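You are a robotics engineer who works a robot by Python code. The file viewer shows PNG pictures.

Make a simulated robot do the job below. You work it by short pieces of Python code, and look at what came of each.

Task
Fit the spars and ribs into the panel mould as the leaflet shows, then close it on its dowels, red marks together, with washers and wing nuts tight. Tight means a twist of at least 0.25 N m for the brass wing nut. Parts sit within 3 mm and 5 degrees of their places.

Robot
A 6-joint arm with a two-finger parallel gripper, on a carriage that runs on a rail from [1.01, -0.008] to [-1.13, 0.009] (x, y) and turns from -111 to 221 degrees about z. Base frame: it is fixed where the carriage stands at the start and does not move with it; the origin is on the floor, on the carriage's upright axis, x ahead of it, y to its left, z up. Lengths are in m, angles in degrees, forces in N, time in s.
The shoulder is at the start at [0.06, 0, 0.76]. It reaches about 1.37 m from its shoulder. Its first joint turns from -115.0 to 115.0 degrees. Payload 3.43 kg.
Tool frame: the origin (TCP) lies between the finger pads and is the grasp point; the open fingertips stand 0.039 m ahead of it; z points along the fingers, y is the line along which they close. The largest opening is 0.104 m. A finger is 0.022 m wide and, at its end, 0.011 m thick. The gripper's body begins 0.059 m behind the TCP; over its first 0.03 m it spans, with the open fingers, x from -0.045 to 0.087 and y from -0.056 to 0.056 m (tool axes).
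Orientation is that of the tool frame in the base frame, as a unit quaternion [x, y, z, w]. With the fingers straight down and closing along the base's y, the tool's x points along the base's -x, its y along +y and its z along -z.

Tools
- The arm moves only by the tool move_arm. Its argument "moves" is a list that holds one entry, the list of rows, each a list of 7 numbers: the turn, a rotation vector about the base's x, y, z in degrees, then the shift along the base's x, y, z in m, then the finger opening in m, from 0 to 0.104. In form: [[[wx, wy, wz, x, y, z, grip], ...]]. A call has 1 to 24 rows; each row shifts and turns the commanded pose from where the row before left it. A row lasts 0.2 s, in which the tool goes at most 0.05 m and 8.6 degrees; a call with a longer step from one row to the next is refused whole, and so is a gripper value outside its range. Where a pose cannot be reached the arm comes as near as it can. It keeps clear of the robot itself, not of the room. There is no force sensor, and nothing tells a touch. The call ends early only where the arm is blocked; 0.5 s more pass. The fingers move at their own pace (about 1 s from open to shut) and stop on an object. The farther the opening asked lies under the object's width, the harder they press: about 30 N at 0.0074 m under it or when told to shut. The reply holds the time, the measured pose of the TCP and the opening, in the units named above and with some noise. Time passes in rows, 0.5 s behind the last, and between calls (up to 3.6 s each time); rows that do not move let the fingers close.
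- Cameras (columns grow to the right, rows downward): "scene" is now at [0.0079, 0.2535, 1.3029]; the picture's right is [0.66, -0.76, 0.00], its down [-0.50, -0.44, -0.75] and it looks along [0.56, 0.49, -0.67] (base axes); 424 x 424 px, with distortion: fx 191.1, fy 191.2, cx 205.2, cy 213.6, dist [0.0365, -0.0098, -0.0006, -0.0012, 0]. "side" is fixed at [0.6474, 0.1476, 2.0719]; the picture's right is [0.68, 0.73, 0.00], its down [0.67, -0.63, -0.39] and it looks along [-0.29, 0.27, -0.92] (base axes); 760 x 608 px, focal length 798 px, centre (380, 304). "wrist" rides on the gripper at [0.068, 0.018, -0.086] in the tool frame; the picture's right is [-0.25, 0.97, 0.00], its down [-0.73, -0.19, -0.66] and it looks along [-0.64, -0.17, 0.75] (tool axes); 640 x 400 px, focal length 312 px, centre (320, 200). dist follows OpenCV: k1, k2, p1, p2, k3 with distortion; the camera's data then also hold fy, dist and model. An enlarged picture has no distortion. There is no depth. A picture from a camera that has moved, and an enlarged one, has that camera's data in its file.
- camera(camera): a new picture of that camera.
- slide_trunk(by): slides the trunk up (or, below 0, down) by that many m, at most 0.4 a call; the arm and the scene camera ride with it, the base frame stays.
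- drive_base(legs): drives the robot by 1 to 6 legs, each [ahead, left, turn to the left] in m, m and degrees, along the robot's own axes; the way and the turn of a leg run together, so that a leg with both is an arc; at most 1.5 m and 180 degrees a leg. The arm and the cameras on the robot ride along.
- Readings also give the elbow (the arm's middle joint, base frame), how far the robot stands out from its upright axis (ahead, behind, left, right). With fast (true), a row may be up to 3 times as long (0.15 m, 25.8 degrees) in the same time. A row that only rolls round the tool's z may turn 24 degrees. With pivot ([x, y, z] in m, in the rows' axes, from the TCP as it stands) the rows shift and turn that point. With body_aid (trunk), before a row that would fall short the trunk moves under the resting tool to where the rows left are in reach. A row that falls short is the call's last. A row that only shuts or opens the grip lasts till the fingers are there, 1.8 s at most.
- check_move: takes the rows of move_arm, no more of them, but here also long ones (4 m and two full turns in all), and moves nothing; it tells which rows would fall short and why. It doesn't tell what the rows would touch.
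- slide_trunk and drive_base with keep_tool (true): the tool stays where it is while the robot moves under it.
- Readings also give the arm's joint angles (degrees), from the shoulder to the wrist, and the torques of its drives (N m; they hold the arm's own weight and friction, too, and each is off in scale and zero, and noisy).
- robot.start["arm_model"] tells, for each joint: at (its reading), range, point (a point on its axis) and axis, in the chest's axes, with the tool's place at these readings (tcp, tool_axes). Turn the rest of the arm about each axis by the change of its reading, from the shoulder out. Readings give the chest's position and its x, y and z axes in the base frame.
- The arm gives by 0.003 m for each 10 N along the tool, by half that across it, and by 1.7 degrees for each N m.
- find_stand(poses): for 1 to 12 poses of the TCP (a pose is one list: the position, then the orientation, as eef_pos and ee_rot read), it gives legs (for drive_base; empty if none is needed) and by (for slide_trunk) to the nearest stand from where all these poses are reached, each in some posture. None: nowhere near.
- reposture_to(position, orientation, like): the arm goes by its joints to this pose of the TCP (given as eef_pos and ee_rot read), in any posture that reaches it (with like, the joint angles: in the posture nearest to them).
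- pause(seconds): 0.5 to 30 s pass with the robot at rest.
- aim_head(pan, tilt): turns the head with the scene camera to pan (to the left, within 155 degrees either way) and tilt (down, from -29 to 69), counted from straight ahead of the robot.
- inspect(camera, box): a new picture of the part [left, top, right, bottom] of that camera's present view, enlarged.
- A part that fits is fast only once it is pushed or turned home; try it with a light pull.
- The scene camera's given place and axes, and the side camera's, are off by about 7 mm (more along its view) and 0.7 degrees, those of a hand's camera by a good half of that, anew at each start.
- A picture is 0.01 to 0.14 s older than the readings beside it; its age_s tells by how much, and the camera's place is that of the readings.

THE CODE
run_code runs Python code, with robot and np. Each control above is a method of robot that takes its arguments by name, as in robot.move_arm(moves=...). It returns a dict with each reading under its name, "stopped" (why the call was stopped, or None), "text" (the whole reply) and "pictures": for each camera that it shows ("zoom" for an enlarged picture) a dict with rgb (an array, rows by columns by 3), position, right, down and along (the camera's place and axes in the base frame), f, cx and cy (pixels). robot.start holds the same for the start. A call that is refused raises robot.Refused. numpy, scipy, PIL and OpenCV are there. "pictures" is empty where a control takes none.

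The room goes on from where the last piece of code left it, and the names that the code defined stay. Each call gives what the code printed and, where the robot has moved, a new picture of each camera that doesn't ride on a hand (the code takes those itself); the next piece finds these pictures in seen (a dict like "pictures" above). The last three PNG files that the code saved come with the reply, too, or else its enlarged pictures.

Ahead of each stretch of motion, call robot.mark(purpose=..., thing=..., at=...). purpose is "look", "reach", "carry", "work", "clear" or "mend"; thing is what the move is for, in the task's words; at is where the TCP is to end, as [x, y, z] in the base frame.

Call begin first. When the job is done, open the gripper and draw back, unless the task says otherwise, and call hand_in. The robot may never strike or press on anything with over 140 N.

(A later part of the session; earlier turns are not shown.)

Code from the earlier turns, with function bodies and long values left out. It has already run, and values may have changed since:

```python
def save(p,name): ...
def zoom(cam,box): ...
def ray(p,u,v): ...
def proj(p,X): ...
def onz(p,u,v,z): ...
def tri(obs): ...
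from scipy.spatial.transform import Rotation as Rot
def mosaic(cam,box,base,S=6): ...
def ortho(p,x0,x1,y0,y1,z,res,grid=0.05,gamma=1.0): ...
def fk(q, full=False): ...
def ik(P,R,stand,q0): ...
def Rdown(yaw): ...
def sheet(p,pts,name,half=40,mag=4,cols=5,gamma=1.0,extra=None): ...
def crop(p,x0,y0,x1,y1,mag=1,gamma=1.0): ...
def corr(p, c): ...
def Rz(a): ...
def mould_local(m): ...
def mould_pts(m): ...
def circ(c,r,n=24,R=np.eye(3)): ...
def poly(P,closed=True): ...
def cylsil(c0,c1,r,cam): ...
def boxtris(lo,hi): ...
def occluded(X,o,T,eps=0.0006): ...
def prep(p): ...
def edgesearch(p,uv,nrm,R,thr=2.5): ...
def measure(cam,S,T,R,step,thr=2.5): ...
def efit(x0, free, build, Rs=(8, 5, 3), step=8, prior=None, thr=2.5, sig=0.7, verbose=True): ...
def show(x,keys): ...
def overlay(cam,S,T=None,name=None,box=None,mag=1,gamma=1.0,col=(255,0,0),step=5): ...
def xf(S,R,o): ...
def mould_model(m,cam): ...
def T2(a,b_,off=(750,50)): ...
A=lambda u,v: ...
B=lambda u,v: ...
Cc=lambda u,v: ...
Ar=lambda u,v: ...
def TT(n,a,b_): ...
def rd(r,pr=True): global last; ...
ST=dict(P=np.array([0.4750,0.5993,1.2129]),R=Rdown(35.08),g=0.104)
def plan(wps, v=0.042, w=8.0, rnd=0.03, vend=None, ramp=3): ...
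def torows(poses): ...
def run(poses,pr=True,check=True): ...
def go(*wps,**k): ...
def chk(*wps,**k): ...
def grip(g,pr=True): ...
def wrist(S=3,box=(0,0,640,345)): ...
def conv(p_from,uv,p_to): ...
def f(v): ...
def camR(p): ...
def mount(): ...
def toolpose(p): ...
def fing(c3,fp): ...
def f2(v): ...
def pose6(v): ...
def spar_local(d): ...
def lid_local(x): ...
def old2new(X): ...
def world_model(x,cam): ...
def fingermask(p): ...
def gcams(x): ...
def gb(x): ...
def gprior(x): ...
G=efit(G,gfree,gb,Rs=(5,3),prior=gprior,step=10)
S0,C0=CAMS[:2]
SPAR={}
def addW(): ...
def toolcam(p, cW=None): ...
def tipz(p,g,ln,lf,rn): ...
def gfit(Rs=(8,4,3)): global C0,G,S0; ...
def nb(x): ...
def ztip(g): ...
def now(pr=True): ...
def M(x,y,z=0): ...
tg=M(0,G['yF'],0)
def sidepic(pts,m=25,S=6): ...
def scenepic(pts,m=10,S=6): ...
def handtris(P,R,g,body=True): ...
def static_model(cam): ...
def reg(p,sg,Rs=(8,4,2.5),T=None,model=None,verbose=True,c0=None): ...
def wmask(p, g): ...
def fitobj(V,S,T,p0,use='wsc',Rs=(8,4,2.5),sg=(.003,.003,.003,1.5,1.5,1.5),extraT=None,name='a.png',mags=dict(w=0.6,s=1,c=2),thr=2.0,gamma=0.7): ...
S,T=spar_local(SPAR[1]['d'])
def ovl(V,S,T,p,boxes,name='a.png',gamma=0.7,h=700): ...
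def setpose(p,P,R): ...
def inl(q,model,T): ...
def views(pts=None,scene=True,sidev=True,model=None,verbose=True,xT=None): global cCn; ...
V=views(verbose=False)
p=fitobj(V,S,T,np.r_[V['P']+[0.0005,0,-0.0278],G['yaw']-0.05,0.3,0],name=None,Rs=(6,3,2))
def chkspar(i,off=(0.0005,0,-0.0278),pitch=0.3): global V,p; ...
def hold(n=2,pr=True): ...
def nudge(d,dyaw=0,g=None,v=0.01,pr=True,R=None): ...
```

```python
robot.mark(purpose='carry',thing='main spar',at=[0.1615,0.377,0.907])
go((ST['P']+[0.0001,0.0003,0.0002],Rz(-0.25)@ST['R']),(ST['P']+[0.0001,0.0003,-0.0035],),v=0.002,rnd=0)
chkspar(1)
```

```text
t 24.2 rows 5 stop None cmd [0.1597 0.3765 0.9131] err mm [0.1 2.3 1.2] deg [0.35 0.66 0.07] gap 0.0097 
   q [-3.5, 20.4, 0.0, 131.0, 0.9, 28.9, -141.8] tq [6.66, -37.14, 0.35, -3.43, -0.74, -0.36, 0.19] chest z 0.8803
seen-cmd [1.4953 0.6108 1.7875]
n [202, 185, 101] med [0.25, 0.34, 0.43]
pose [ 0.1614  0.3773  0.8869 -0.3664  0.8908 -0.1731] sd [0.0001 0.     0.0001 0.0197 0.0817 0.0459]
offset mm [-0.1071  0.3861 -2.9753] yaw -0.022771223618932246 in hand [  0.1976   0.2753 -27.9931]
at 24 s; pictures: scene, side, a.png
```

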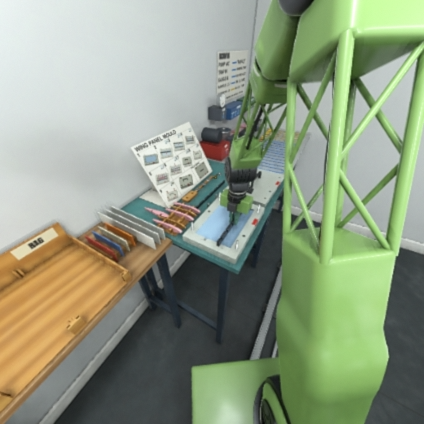

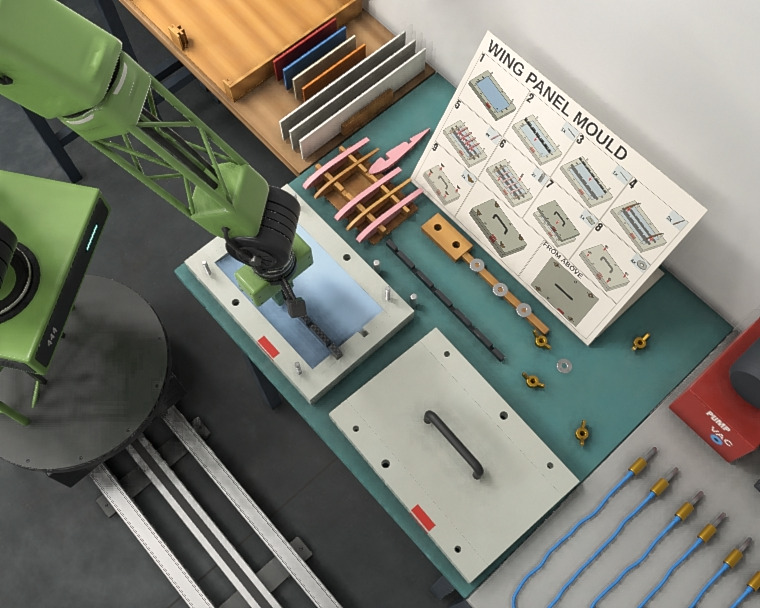

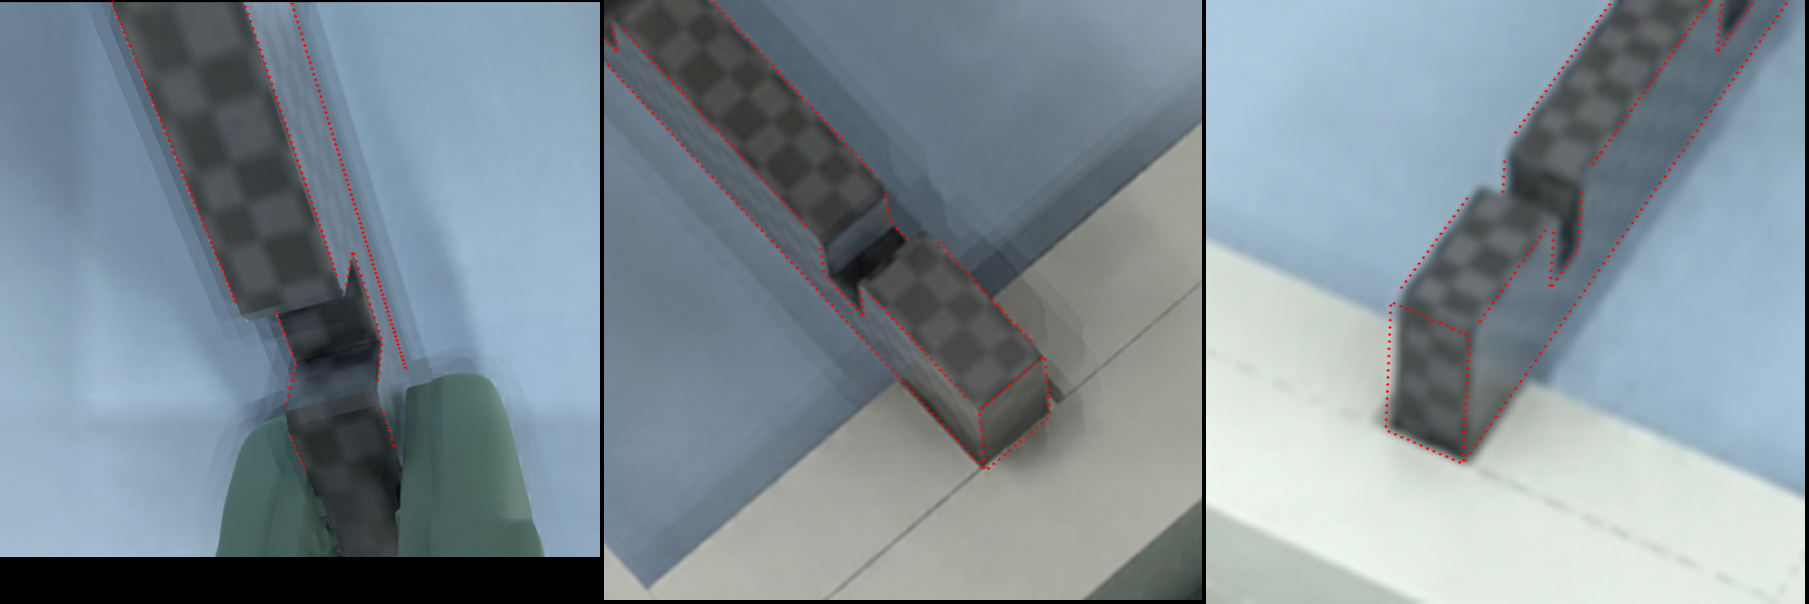

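```python
def cut(c,ctr,rad,h=700,gamma=0.8):
    uv=proj(c,ctr);rp=rad*c['f']/((np.array(ctr)-c['position'])@c['along']);Hh,Ww=c['rgb'].shape[:2]
    return crop(c,int(max(0,uv[0]-rp)),int(max(0,uv[1]-rp)),int(min(Ww,uv[0]+rp)),int(min(Hh,uv[1]+rp)),h/(2*rp),gamma)
def hcat(ims,name):
    ims=[i['rgb'] if isinstance(i,dict) else i for i in ims]
    hh=max(i.shape[0] for i in ims);save(np.hstack([np.pad(i,((0,hh-i.shape[0]),(0,4),(0,0))) for i in ims]),name)
hcat([cut(V['c'],M(-0.135,-0.031,0.004),0.018),cut(V['s'],M(0.135,-0.031,0.004),0.018)],'a.png')
hcat([cut(S0,M(-0.133,-0.031,-0.003),0.014),cut(C0,M(-0.133,-0.031,-0.003),0.014)],'b.png')
hcat([cut(gcams(G)[4],M(0.133,0.024,-0.003),0.014),cut(S0,M(0.133,-0.031,-0.003),0.014)],'c.png')
p=fitobj(V,S,T,p,use='sc',name=None,Rs=(4,3,2));print('offset mm',(p[:3]-tg)*1000,'yaw',p[3]-G['yaw'])
```

```text
n [185, 103] med [0.28, 0.27]
pose [ 0.1604  0.3772  0.8864 -0.0731  1.8673 -0.0654] sd [0.0003 0.0001 0.0003 0.0507 0.2115 0.0928]
offset mm [-1.1642  0.2637 -3.44  ] yaw 0.2705149951187361
at 24 s; pictures: a.png, b.png, c.png
```

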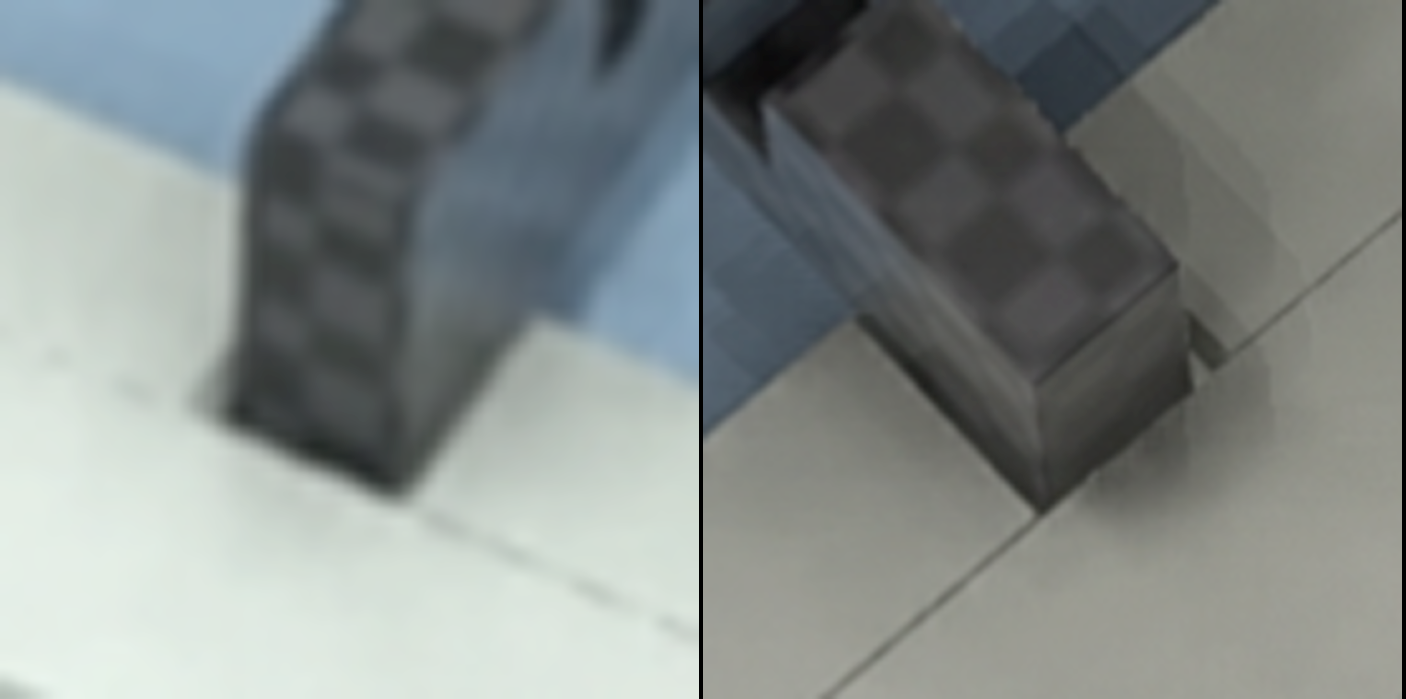

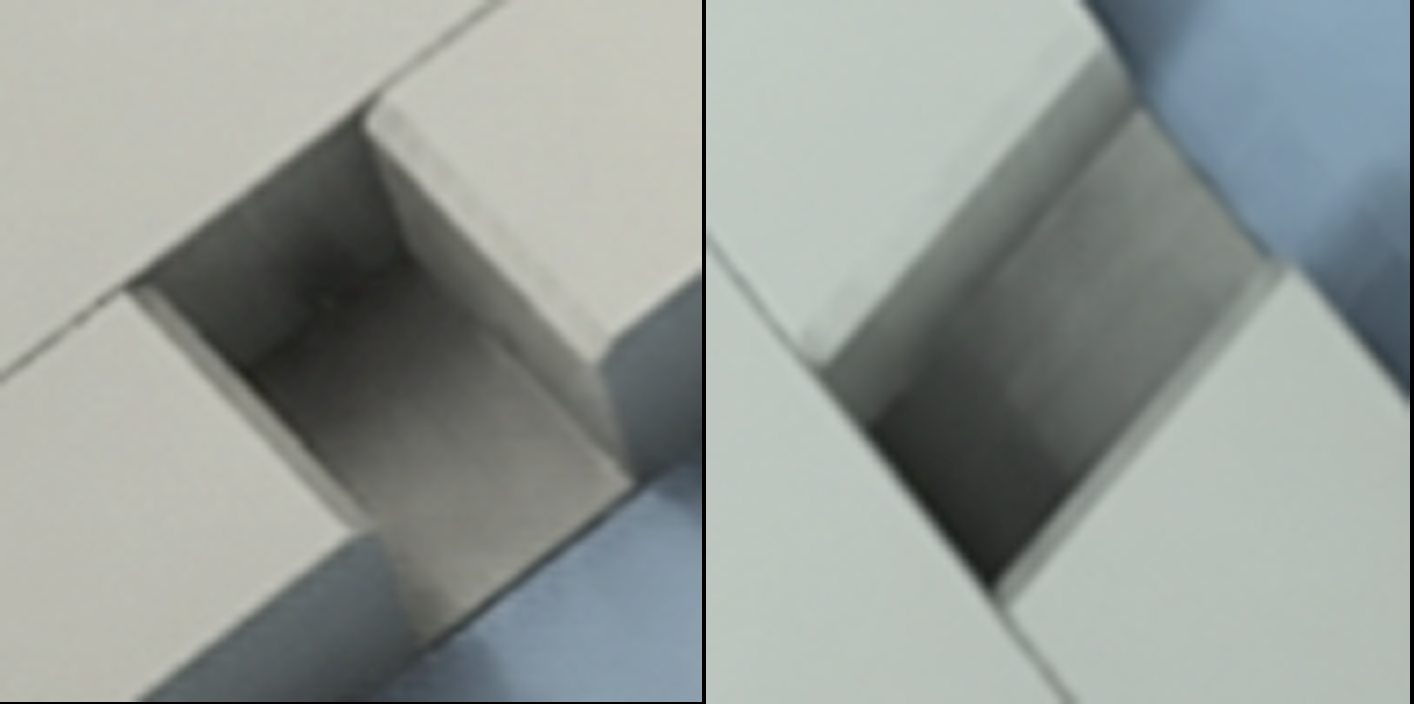

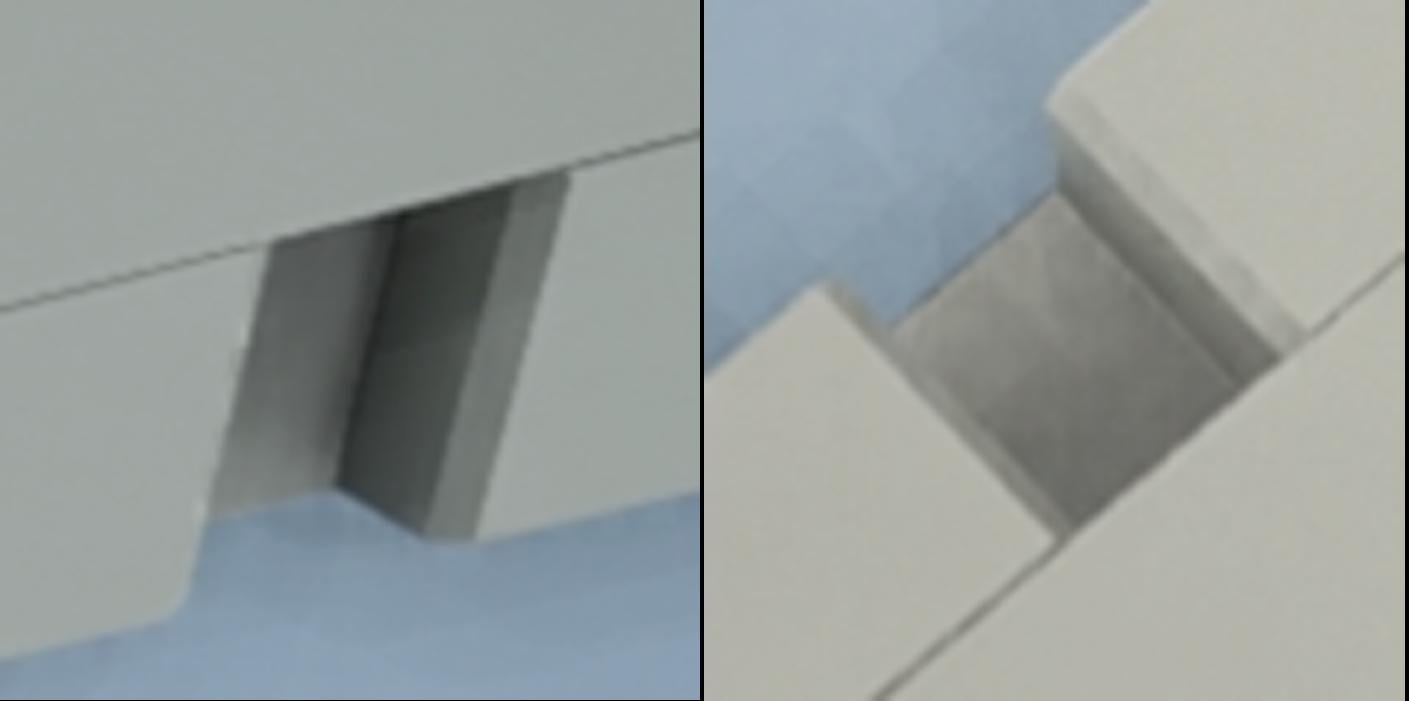

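```python
def mould_model(m,cam):
    d=mould_local(m);S=[poly([d[k] for k in('FL','FR','NR','NL')]),poly([d[k] for k in('r1','r2','r3','r4')])[[0,1,3]]]
    S.append(np.array([[d['cFL'],d['cFR']],[d['cNL'],d['cNR']]]))
    for sx in(-1,1):
        x=sx*m['cx']
        S.append(np.array([[(x,0.074,0),(x,0.032,0)],[(x,0.018,0),(x,-0.022,0)],[(x,-0.038,0),(x,-0.074,0)]]))
    S.append(circ((m['hxF'],m['hy'],0),m['hr']));S.append(circ((m['hxN'],-m['hy'],0),m['hr']))
    R=Rz(m['yaw']);o=np.array([m['x'],m['y'],m['z']])
    S=[xf(s,R,o) for s in S]
    for k in('sFL','sFR','sNR','sNL'):
        top=R@np.array(d[k])+o
        S.append(circ(top,m['str'],12))
    return np.concatenate(S)
def notch(yc,hw,ch,dep):
    S=[]
    for sx in(-1,1):
        for s_ in(-1,1):
            for y,z in((hw+ch,0),(hw,-ch),(hw,-dep)): S.append([(sx*.125,yc+s_*y,z),(sx*.14,yc+s_*y,z)])
    return xf(np.array(S),Rz(G['yaw']),M(0,0,0))
cs=[cut(S0,M(-0.133,-0.031,-0.003),0.012,450),cut(C0,M(-0.133,-0.031,-0.003),0.012,450),cut(S0,M(0.133,-0.031,-0.003),0.012,450),cut(C0,M(0.133,-0.031,-0.003),0.012,450)]
hcat([overlay(c,notch(-0.030,0.0055,0.001,0.011),step=12) for c in cs],'b.png')
cs=[cut(S0,M(-0.133,0.025,-0.003),0.012,450),cut(C0,M(-0.133,0.025,-0.003),0.012,450),cut(S0,M(0.133,0.025,-0.003),0.012,450),cut(gcams(G)[4],M(0.133,0.025,-0.003),0.012,450)]
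hcat([overlay(c,notch(0.025,0.0045,0.001,0.0066),step=12) for c in cs],'c.png')
G['yF']=-0.030;G['yR']=0.025
go((ST['P']+[0.0001,0.0008,0.0015],),(ST['P']+[0.0001,0.0007,-0.002],),v=0.002,rnd=0)
chkspar(1)
```

```text
t 25.5 rows 5 stop None cmd [0.1598 0.3772 0.9111] err mm [0.2 1.  2.9] deg [0.   0.09 0.07] gap 0.0097 
   q [-3.8, 20.5, 0.0, 131.4, -0.2, 27.9, -140.5] tq [5.69, -38.39, 1.25, -2.43, -0.56, -0.21, 0.1] chest z 0.8803
seen-cmd [0.556  0.1568 1.2737]
n [205, 183, 98] med [0.24, 0.33, 0.4]
pose [ 0.161   0.3776  0.8841 -0.513  -0.1719 -0.325 ] sd [0.0001 0.     0.0001 0.0204 0.0871 0.0449]
offset mm [-0.5417 -0.1847 -5.7508] yaw -0.16934829550049207 in hand [  0.607    0.2466 -28.2549]
at 26 s; pictures: scene, side, b.png, c.png, a.png
```

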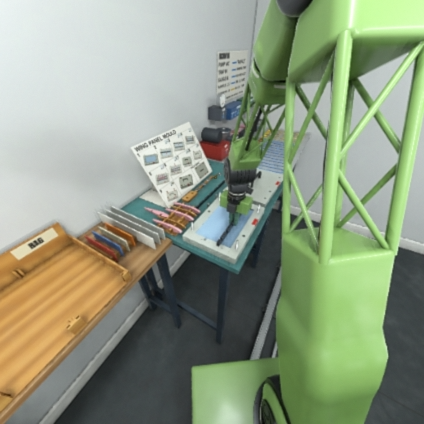

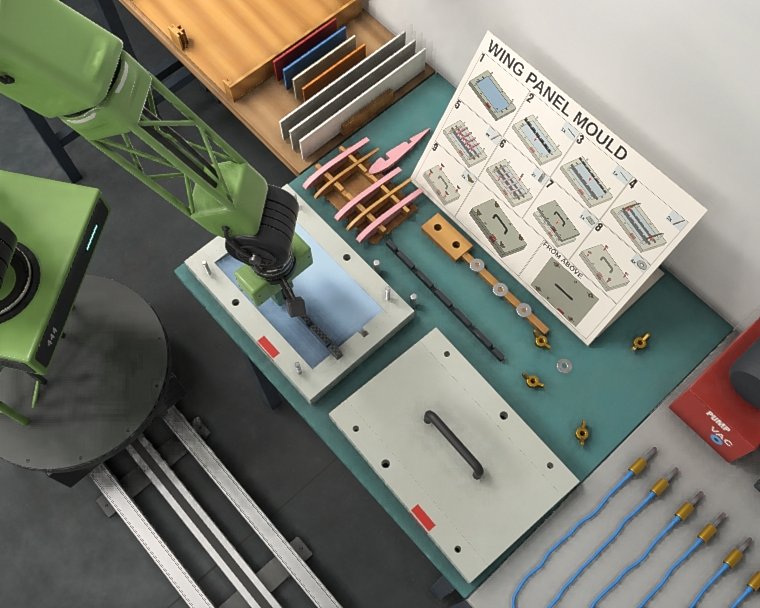

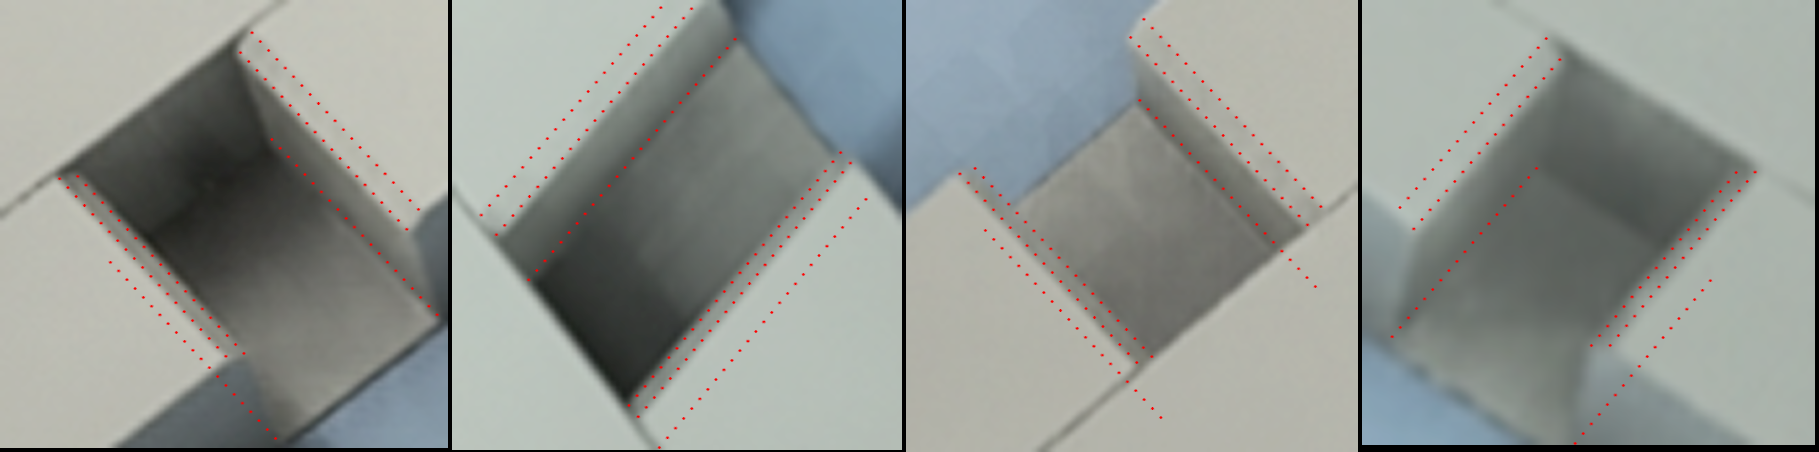

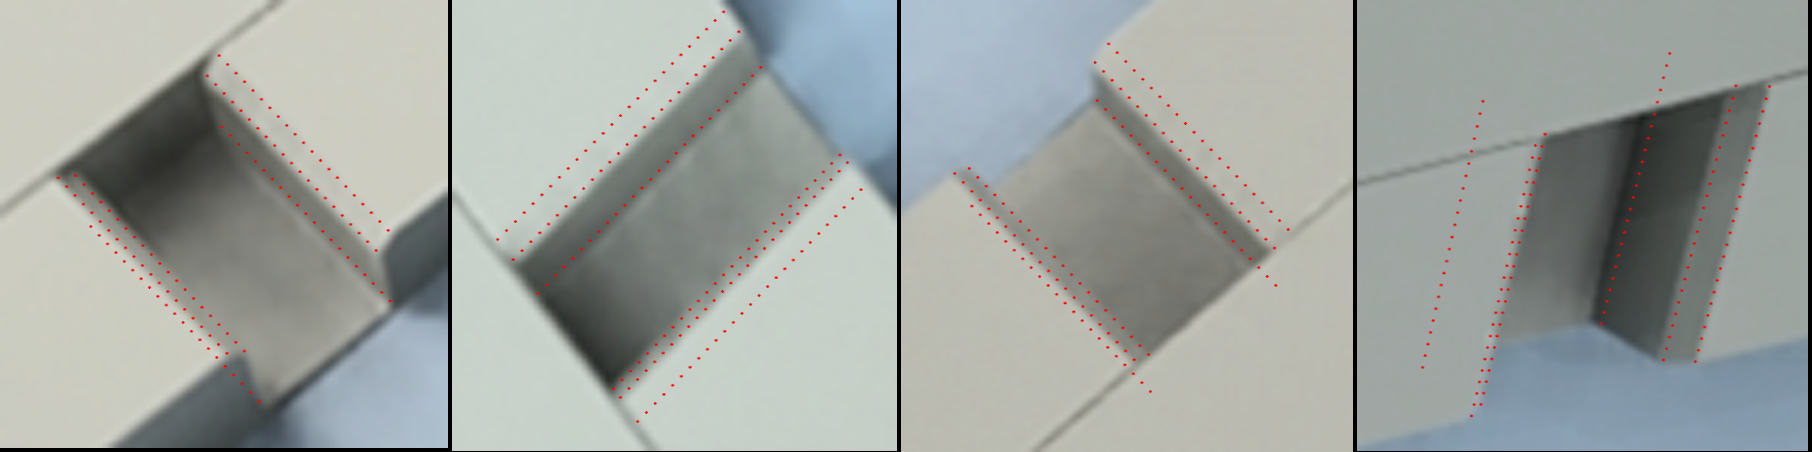

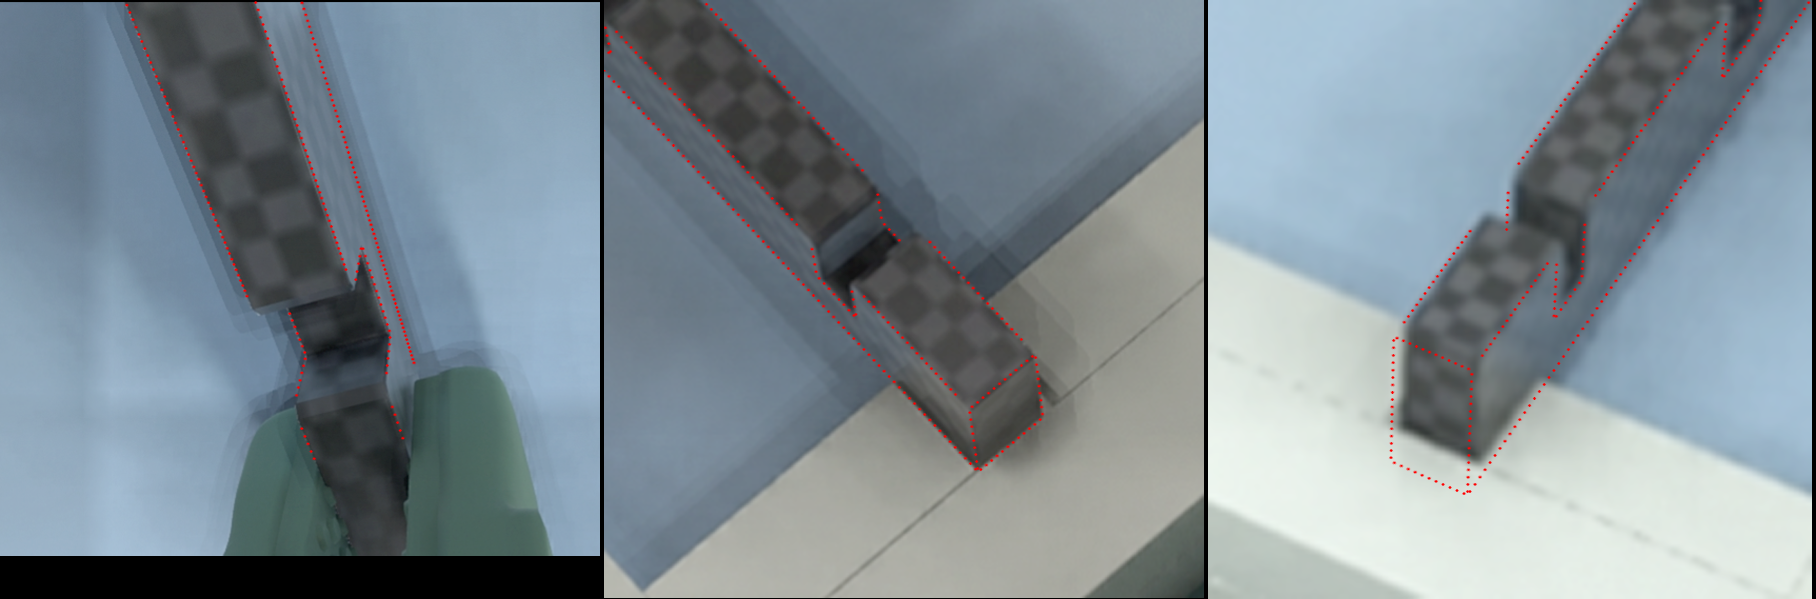

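```python
robot.mark(purpose='work',thing='main spar',at=[0.1612,0.3775,0.9065])
nudge([0.0004,0,-0.0085],v=0.004)
chkspar(1,(0.0005,0.0002,-0.028),0)
```

```text
t 26.6 rows 5 stop None cmd [0.1602 0.3772 0.9026] err mm [-0.4  1.5  3.7] deg [ 0.11 -0.26 -0.04] gap 0.0097 
   q [-3.8, 21.1, 0.0, 131.7, -0.5, 27.0, -140.2] tq [4.63, -34.01, 0.98, -1.96, -0.52, -0.79, 0.18] chest z 0.8805
seen-cmd [0.5463 0.1466 3.7775]
n [222, 167, 97] med [0.22, 0.33, 0.28]
pose [ 0.1615  0.3775  0.8783 -0.4309 -0.0641 -0.3161] sd [0.0001 0.     0.0001 0.021  0.0858 0.0431]
offset mm [ -0.0609  -0.236  -11.6045] yaw -0.08733436369099545 in hand [  0.6975   0.2055 -28.1124]
at 27 s; pictures: scene, side, a.png
```

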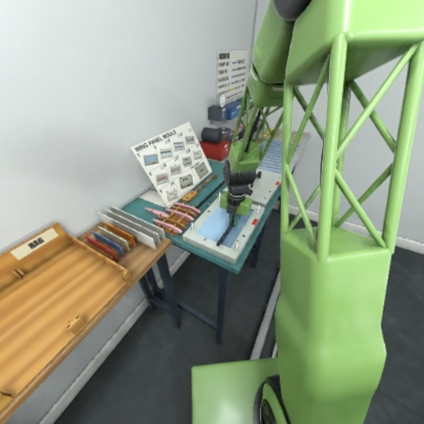

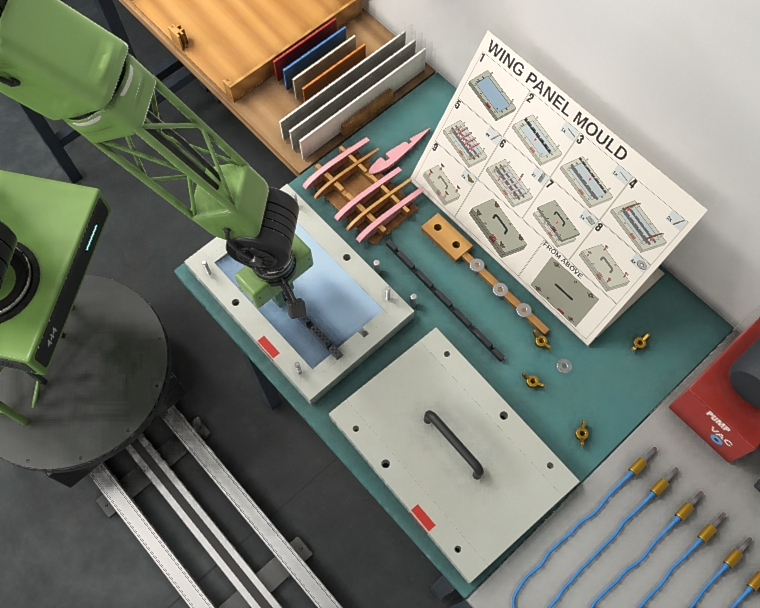

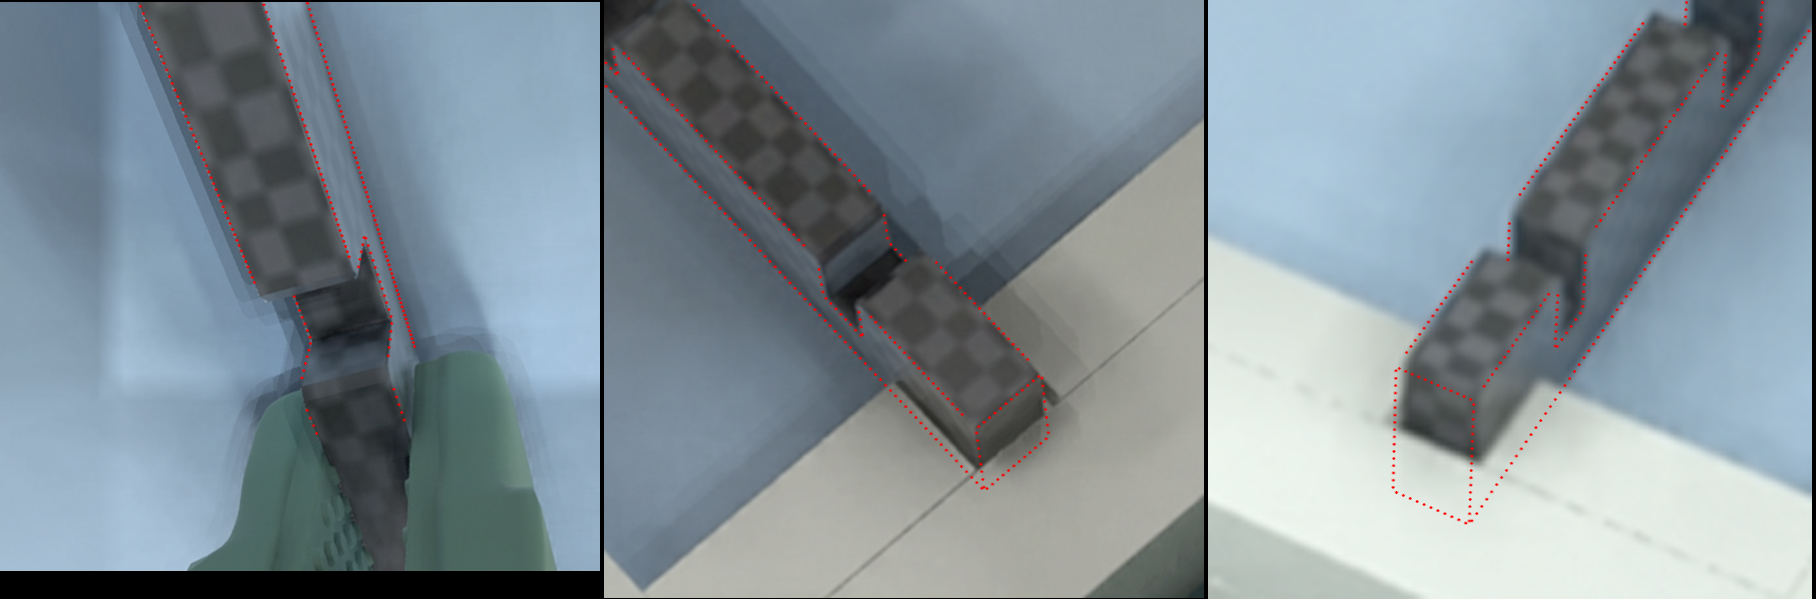

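```python
robot.mark(purpose='clear',thing='main spar',at=[0.161,0.377,0.96])
run([(ST['P']+[0,0,0.003],ST['R'],0.0),(ST['P']+[0,0,0.003],ST['R'],0.017),(ST['P']+[0,0,0.003],ST['R'],0.017),(ST['P']+[0,0,0.003],ST['R'],0.017)])
robot.mark(purpose='reach',thing='rear spar',at=[0.333,0.574,0.8865])
go(([0.160,0.377,0.975],),([0.333,0.574,0.975],Rdown(180-1.69)),([0.333,0.574,0.905],None,None,0.03),rnd=0.04)
def static_model(cam):
    S=[mould_model(G,cam)]
    if 'lid' in PRESENT: S.append(xf(lid_local(G),*pose6(G['lid'])))
    for k in('w1','w2','w3','w4'):
        if k in PRESENT: S+=[circ(G[k],G['wo']),circ(G[k],G['wi'],16)]
    for k in('bh1','bh2'): S.append(circ(G[k],G['bhr'],16))
    for k in('d1','d2'):
        if k in PRESENT: S.append(circ(G[k],G['dr'],12))
    return np.concatenate(S)
PRESENT={'lid','w1','w2','w3','w4','d1','d2'}
V=views()
S,T=spar_local(SPAR[2]['d'])
p=fitobj(V,S,T,np.r_[SPAR[2]['p'],0,0],use='w',name=None,sg=(.001,.001,.0002,.5,.05,.05))
overlay(V['w'],np.concatenate([static_model(V['w']),xf(S,*pose6(p))]),V['w']['T'],'a.png')
save(V['s'],'b.png')
```

```text
t 27.7 rows 4 stop None cmd [0.1602 0.3772 0.9056] err mm [-0.9  0.7 -0.5] deg [ 0.11 -0.26 -0.04] gap 0.0171 
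   q [-3.7, 21.0, 0.0, 131.8, -0.5, 26.9, -140.3] tq [4.99, -39.63, 0.74, -4.27, -0.22, -0.47, 0.2] chest z 0.8803
t 30.6 rows 12 stop None cmd [0.333 0.574 0.905] err mm [-1.   1.2  0.6] deg [ 0.46 -0.12  0.2 ] gap 0.0171 
   q [-6.9, 36.0, 0.0, 98.9, 0.2, 44.9, -136.8] tq [4.59, -58.02, 1.47, -7.35, -0.39, -0.58, 0.08] chest z 0.8803
tool [0.3316 0.5752 0.9049] -cmd mm [-1.37  1.16 -0.09] deg [0.261 0.02  0.277] age 0.045
   inliers 313 [0.3956 0.5492 0.9911]
   inliers 313 [0.3956 0.5492 0.9911]
   inliers 313 [0.3956 0.5492 0.9911]
seen tool [0.3324 0.5743 0.9054] -cmd mm [-0.59  0.25  0.4 ] deg [ 0.198 -0.02   0.268]
n [538] med [0.2]
   reg [ 0.0007  0.0005  0.0008  0.0003  0.0006 -0.001 ] sd [0.0003 0.0003 0.0003 0.0004 0.0004 0.0003]
n [235] med [0.71]
pose [ 0.3324  0.5743  0.8591 -1.4119  0.0474  0.0959] sd [0.0001 0.     0.0002 0.0283 0.0498 0.0437]
at 31 s; pictures: scene, side, a.png, b.png
```

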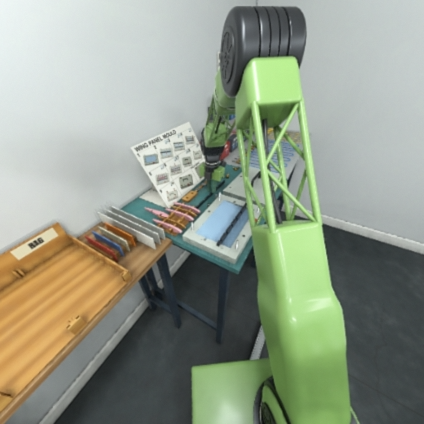

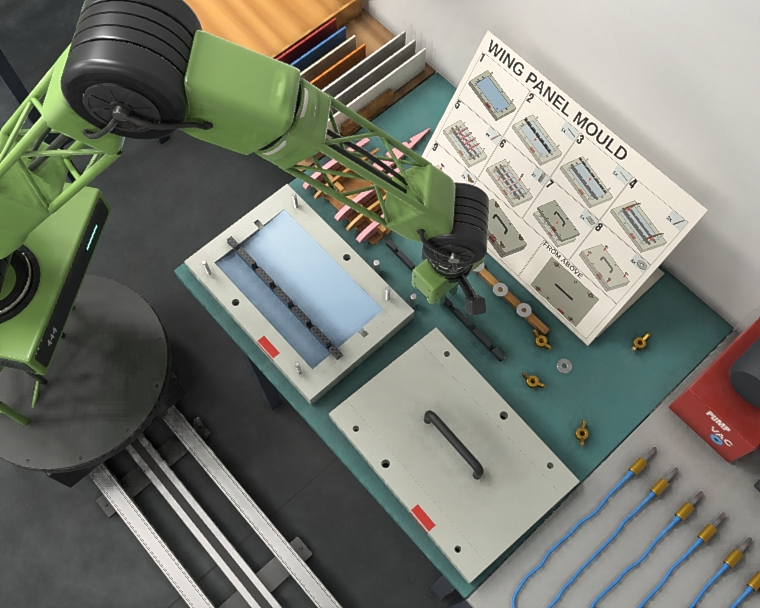

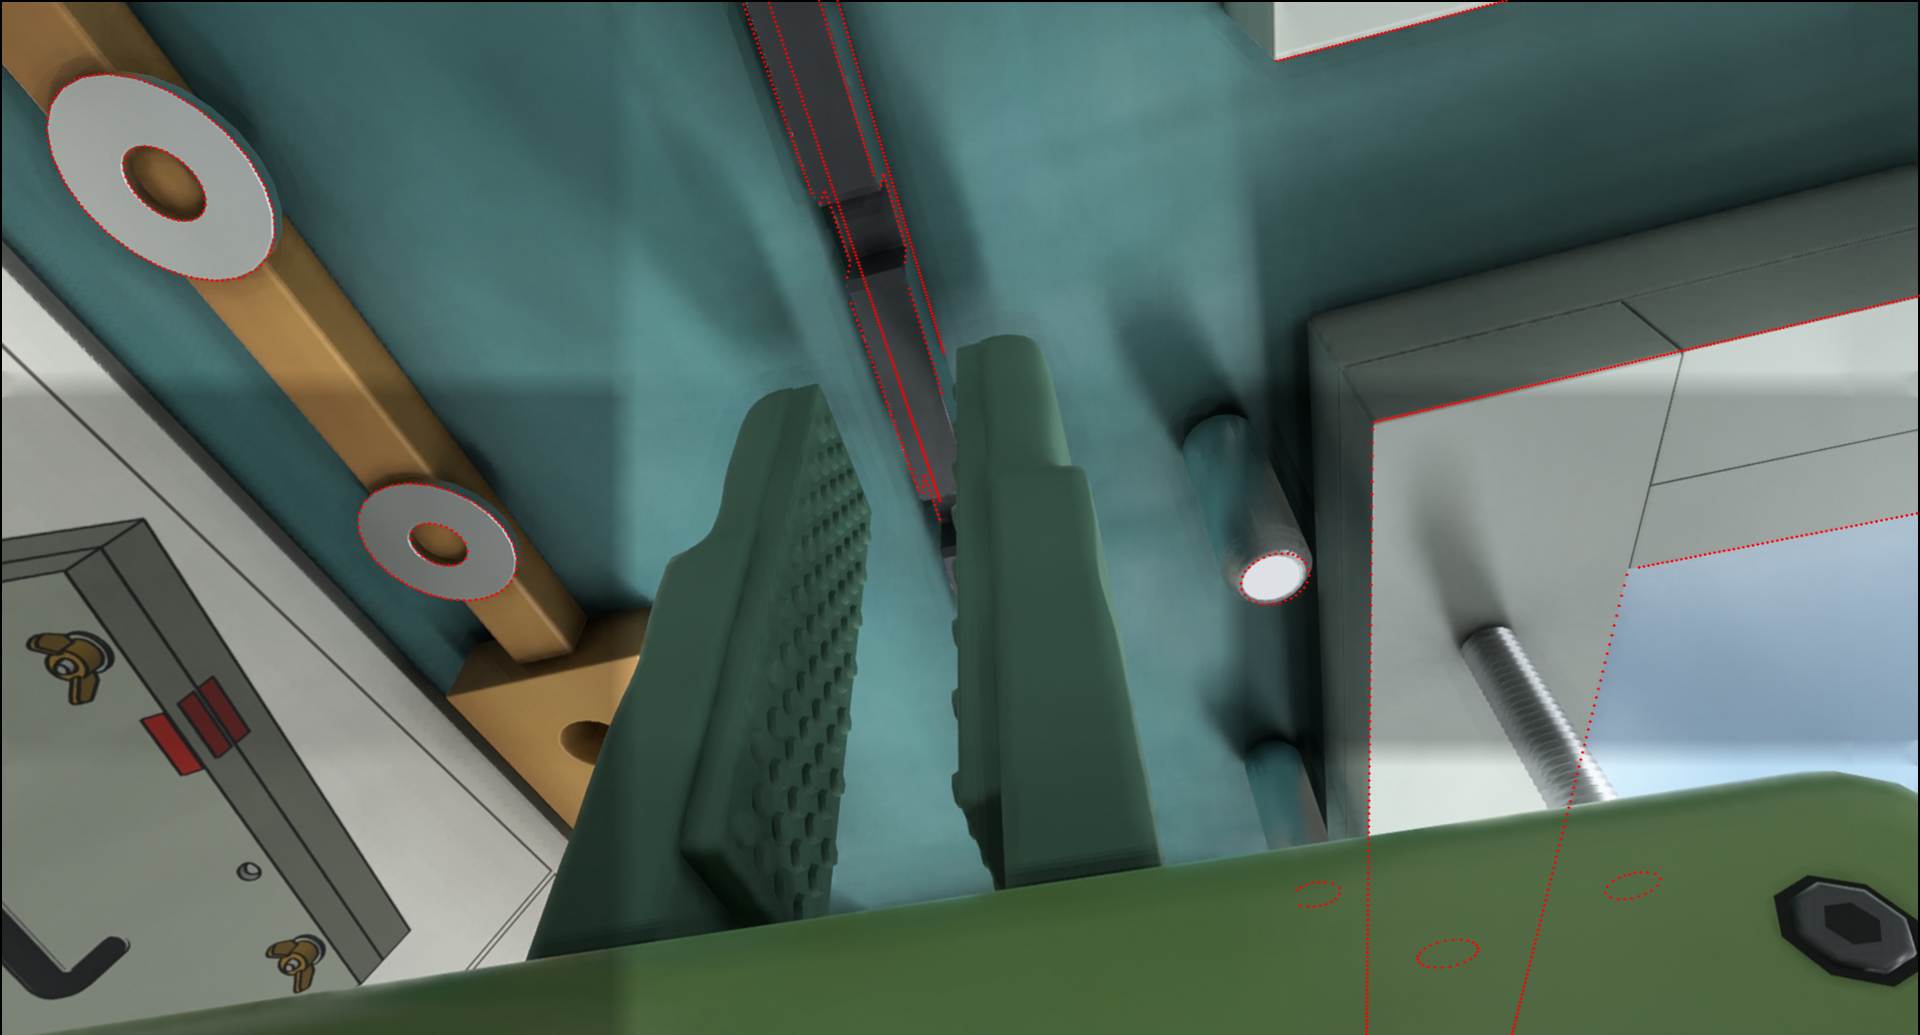

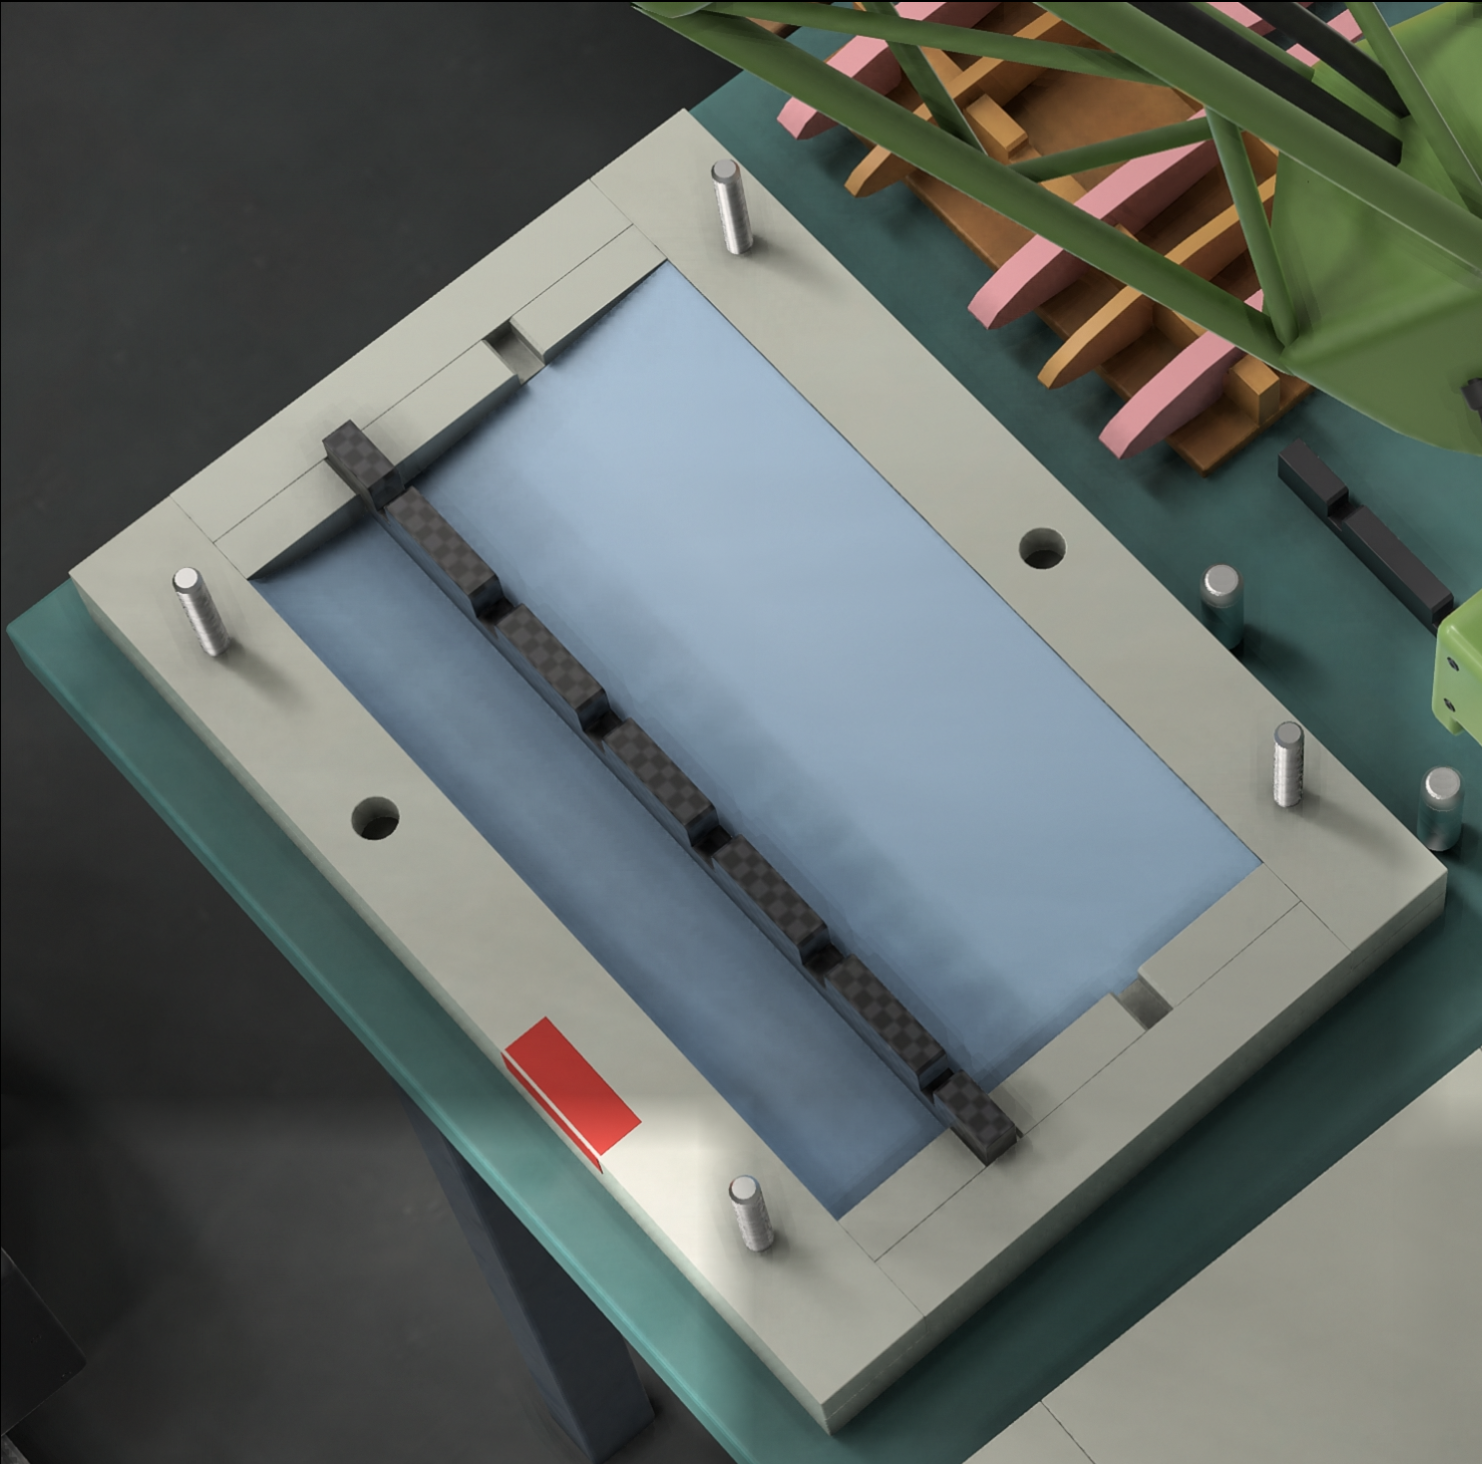

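```python
go(([0.3333,0.5738,0.8862],Rdown(180-1.8)),v=0.012)
grip(0.0)
tg=M(0,G['yR'])
robot.mark(purpose='carry',thing='rear spar',at=[float(tg[0]),float(tg[1]),0.910])
go(([0.333,0.574,0.985],),([tg[0]-0.0012,tg[1],0.985],Rdown(180+G['yaw']+0.1)),([tg[0]-0.0012,tg[1]-0.0002,0.9195],None,None,0.025),rnd=0.04)
chkspar(2,(0,0,-0.0265),0)
```

```text
t 31.9 rows 4 stop None cmd [0.3333 0.5738 0.8862] err mm [0.3 1.  1.3] deg [ 0.34 -0.12 -0.03] gap 0.0171 
   q [-6.8, 37.1, 0.0, 99.4, 0.3, 43.3, -136.3] tq [4.89, -58.53, 0.64, -7.59, -0.43, -0.56, 0.18] chest z 0.8803
t 32.6 rows 1 stop None cmd [0.3333 0.5738 0.8862] err mm [0.3 1.  1.3] deg [ 0.34 -0.12 -0.03] gap 0.0081 
   q [-6.8, 37.1, 0.0, 99.4, 0.2, 43.3, -136.3] tq [4.02, -57.82, 0.86, -7.34, -0.35, -0.5, 0.16] chest z 0.8803
t 35.4 rows 12 stop None cmd [0.1607 0.4325 0.9195] err mm [-0.9  0.5  0.5] deg [-0.12 -0.23 -0.21] gap 0.0081 
   q [-8.0, 22.0, 0.0, 126.6, -0.4, 31.4, -136.2] tq [4.78, -41.61, 0.99, -4.93, -0.4, -0.53, 0.13] chest z 0.8803
seen-cmd [-0.1781 -0.0005  0.1996]
n [183, 179, 92] med [0.17, 0.35, 0.4]
pose [ 0.1588  0.4327  0.8917 -0.2212  0.3714 -1.518 ] sd [0.0001 0.     0.0001 0.0193 0.0655 0.0695]
offset mm [-3.0652 -0.0719  1.8686] yaw 0.12246704029999736 in hand [ -1.6871   0.1286 -27.9613]
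at 35 s; pictures: scene, side, a.png
```

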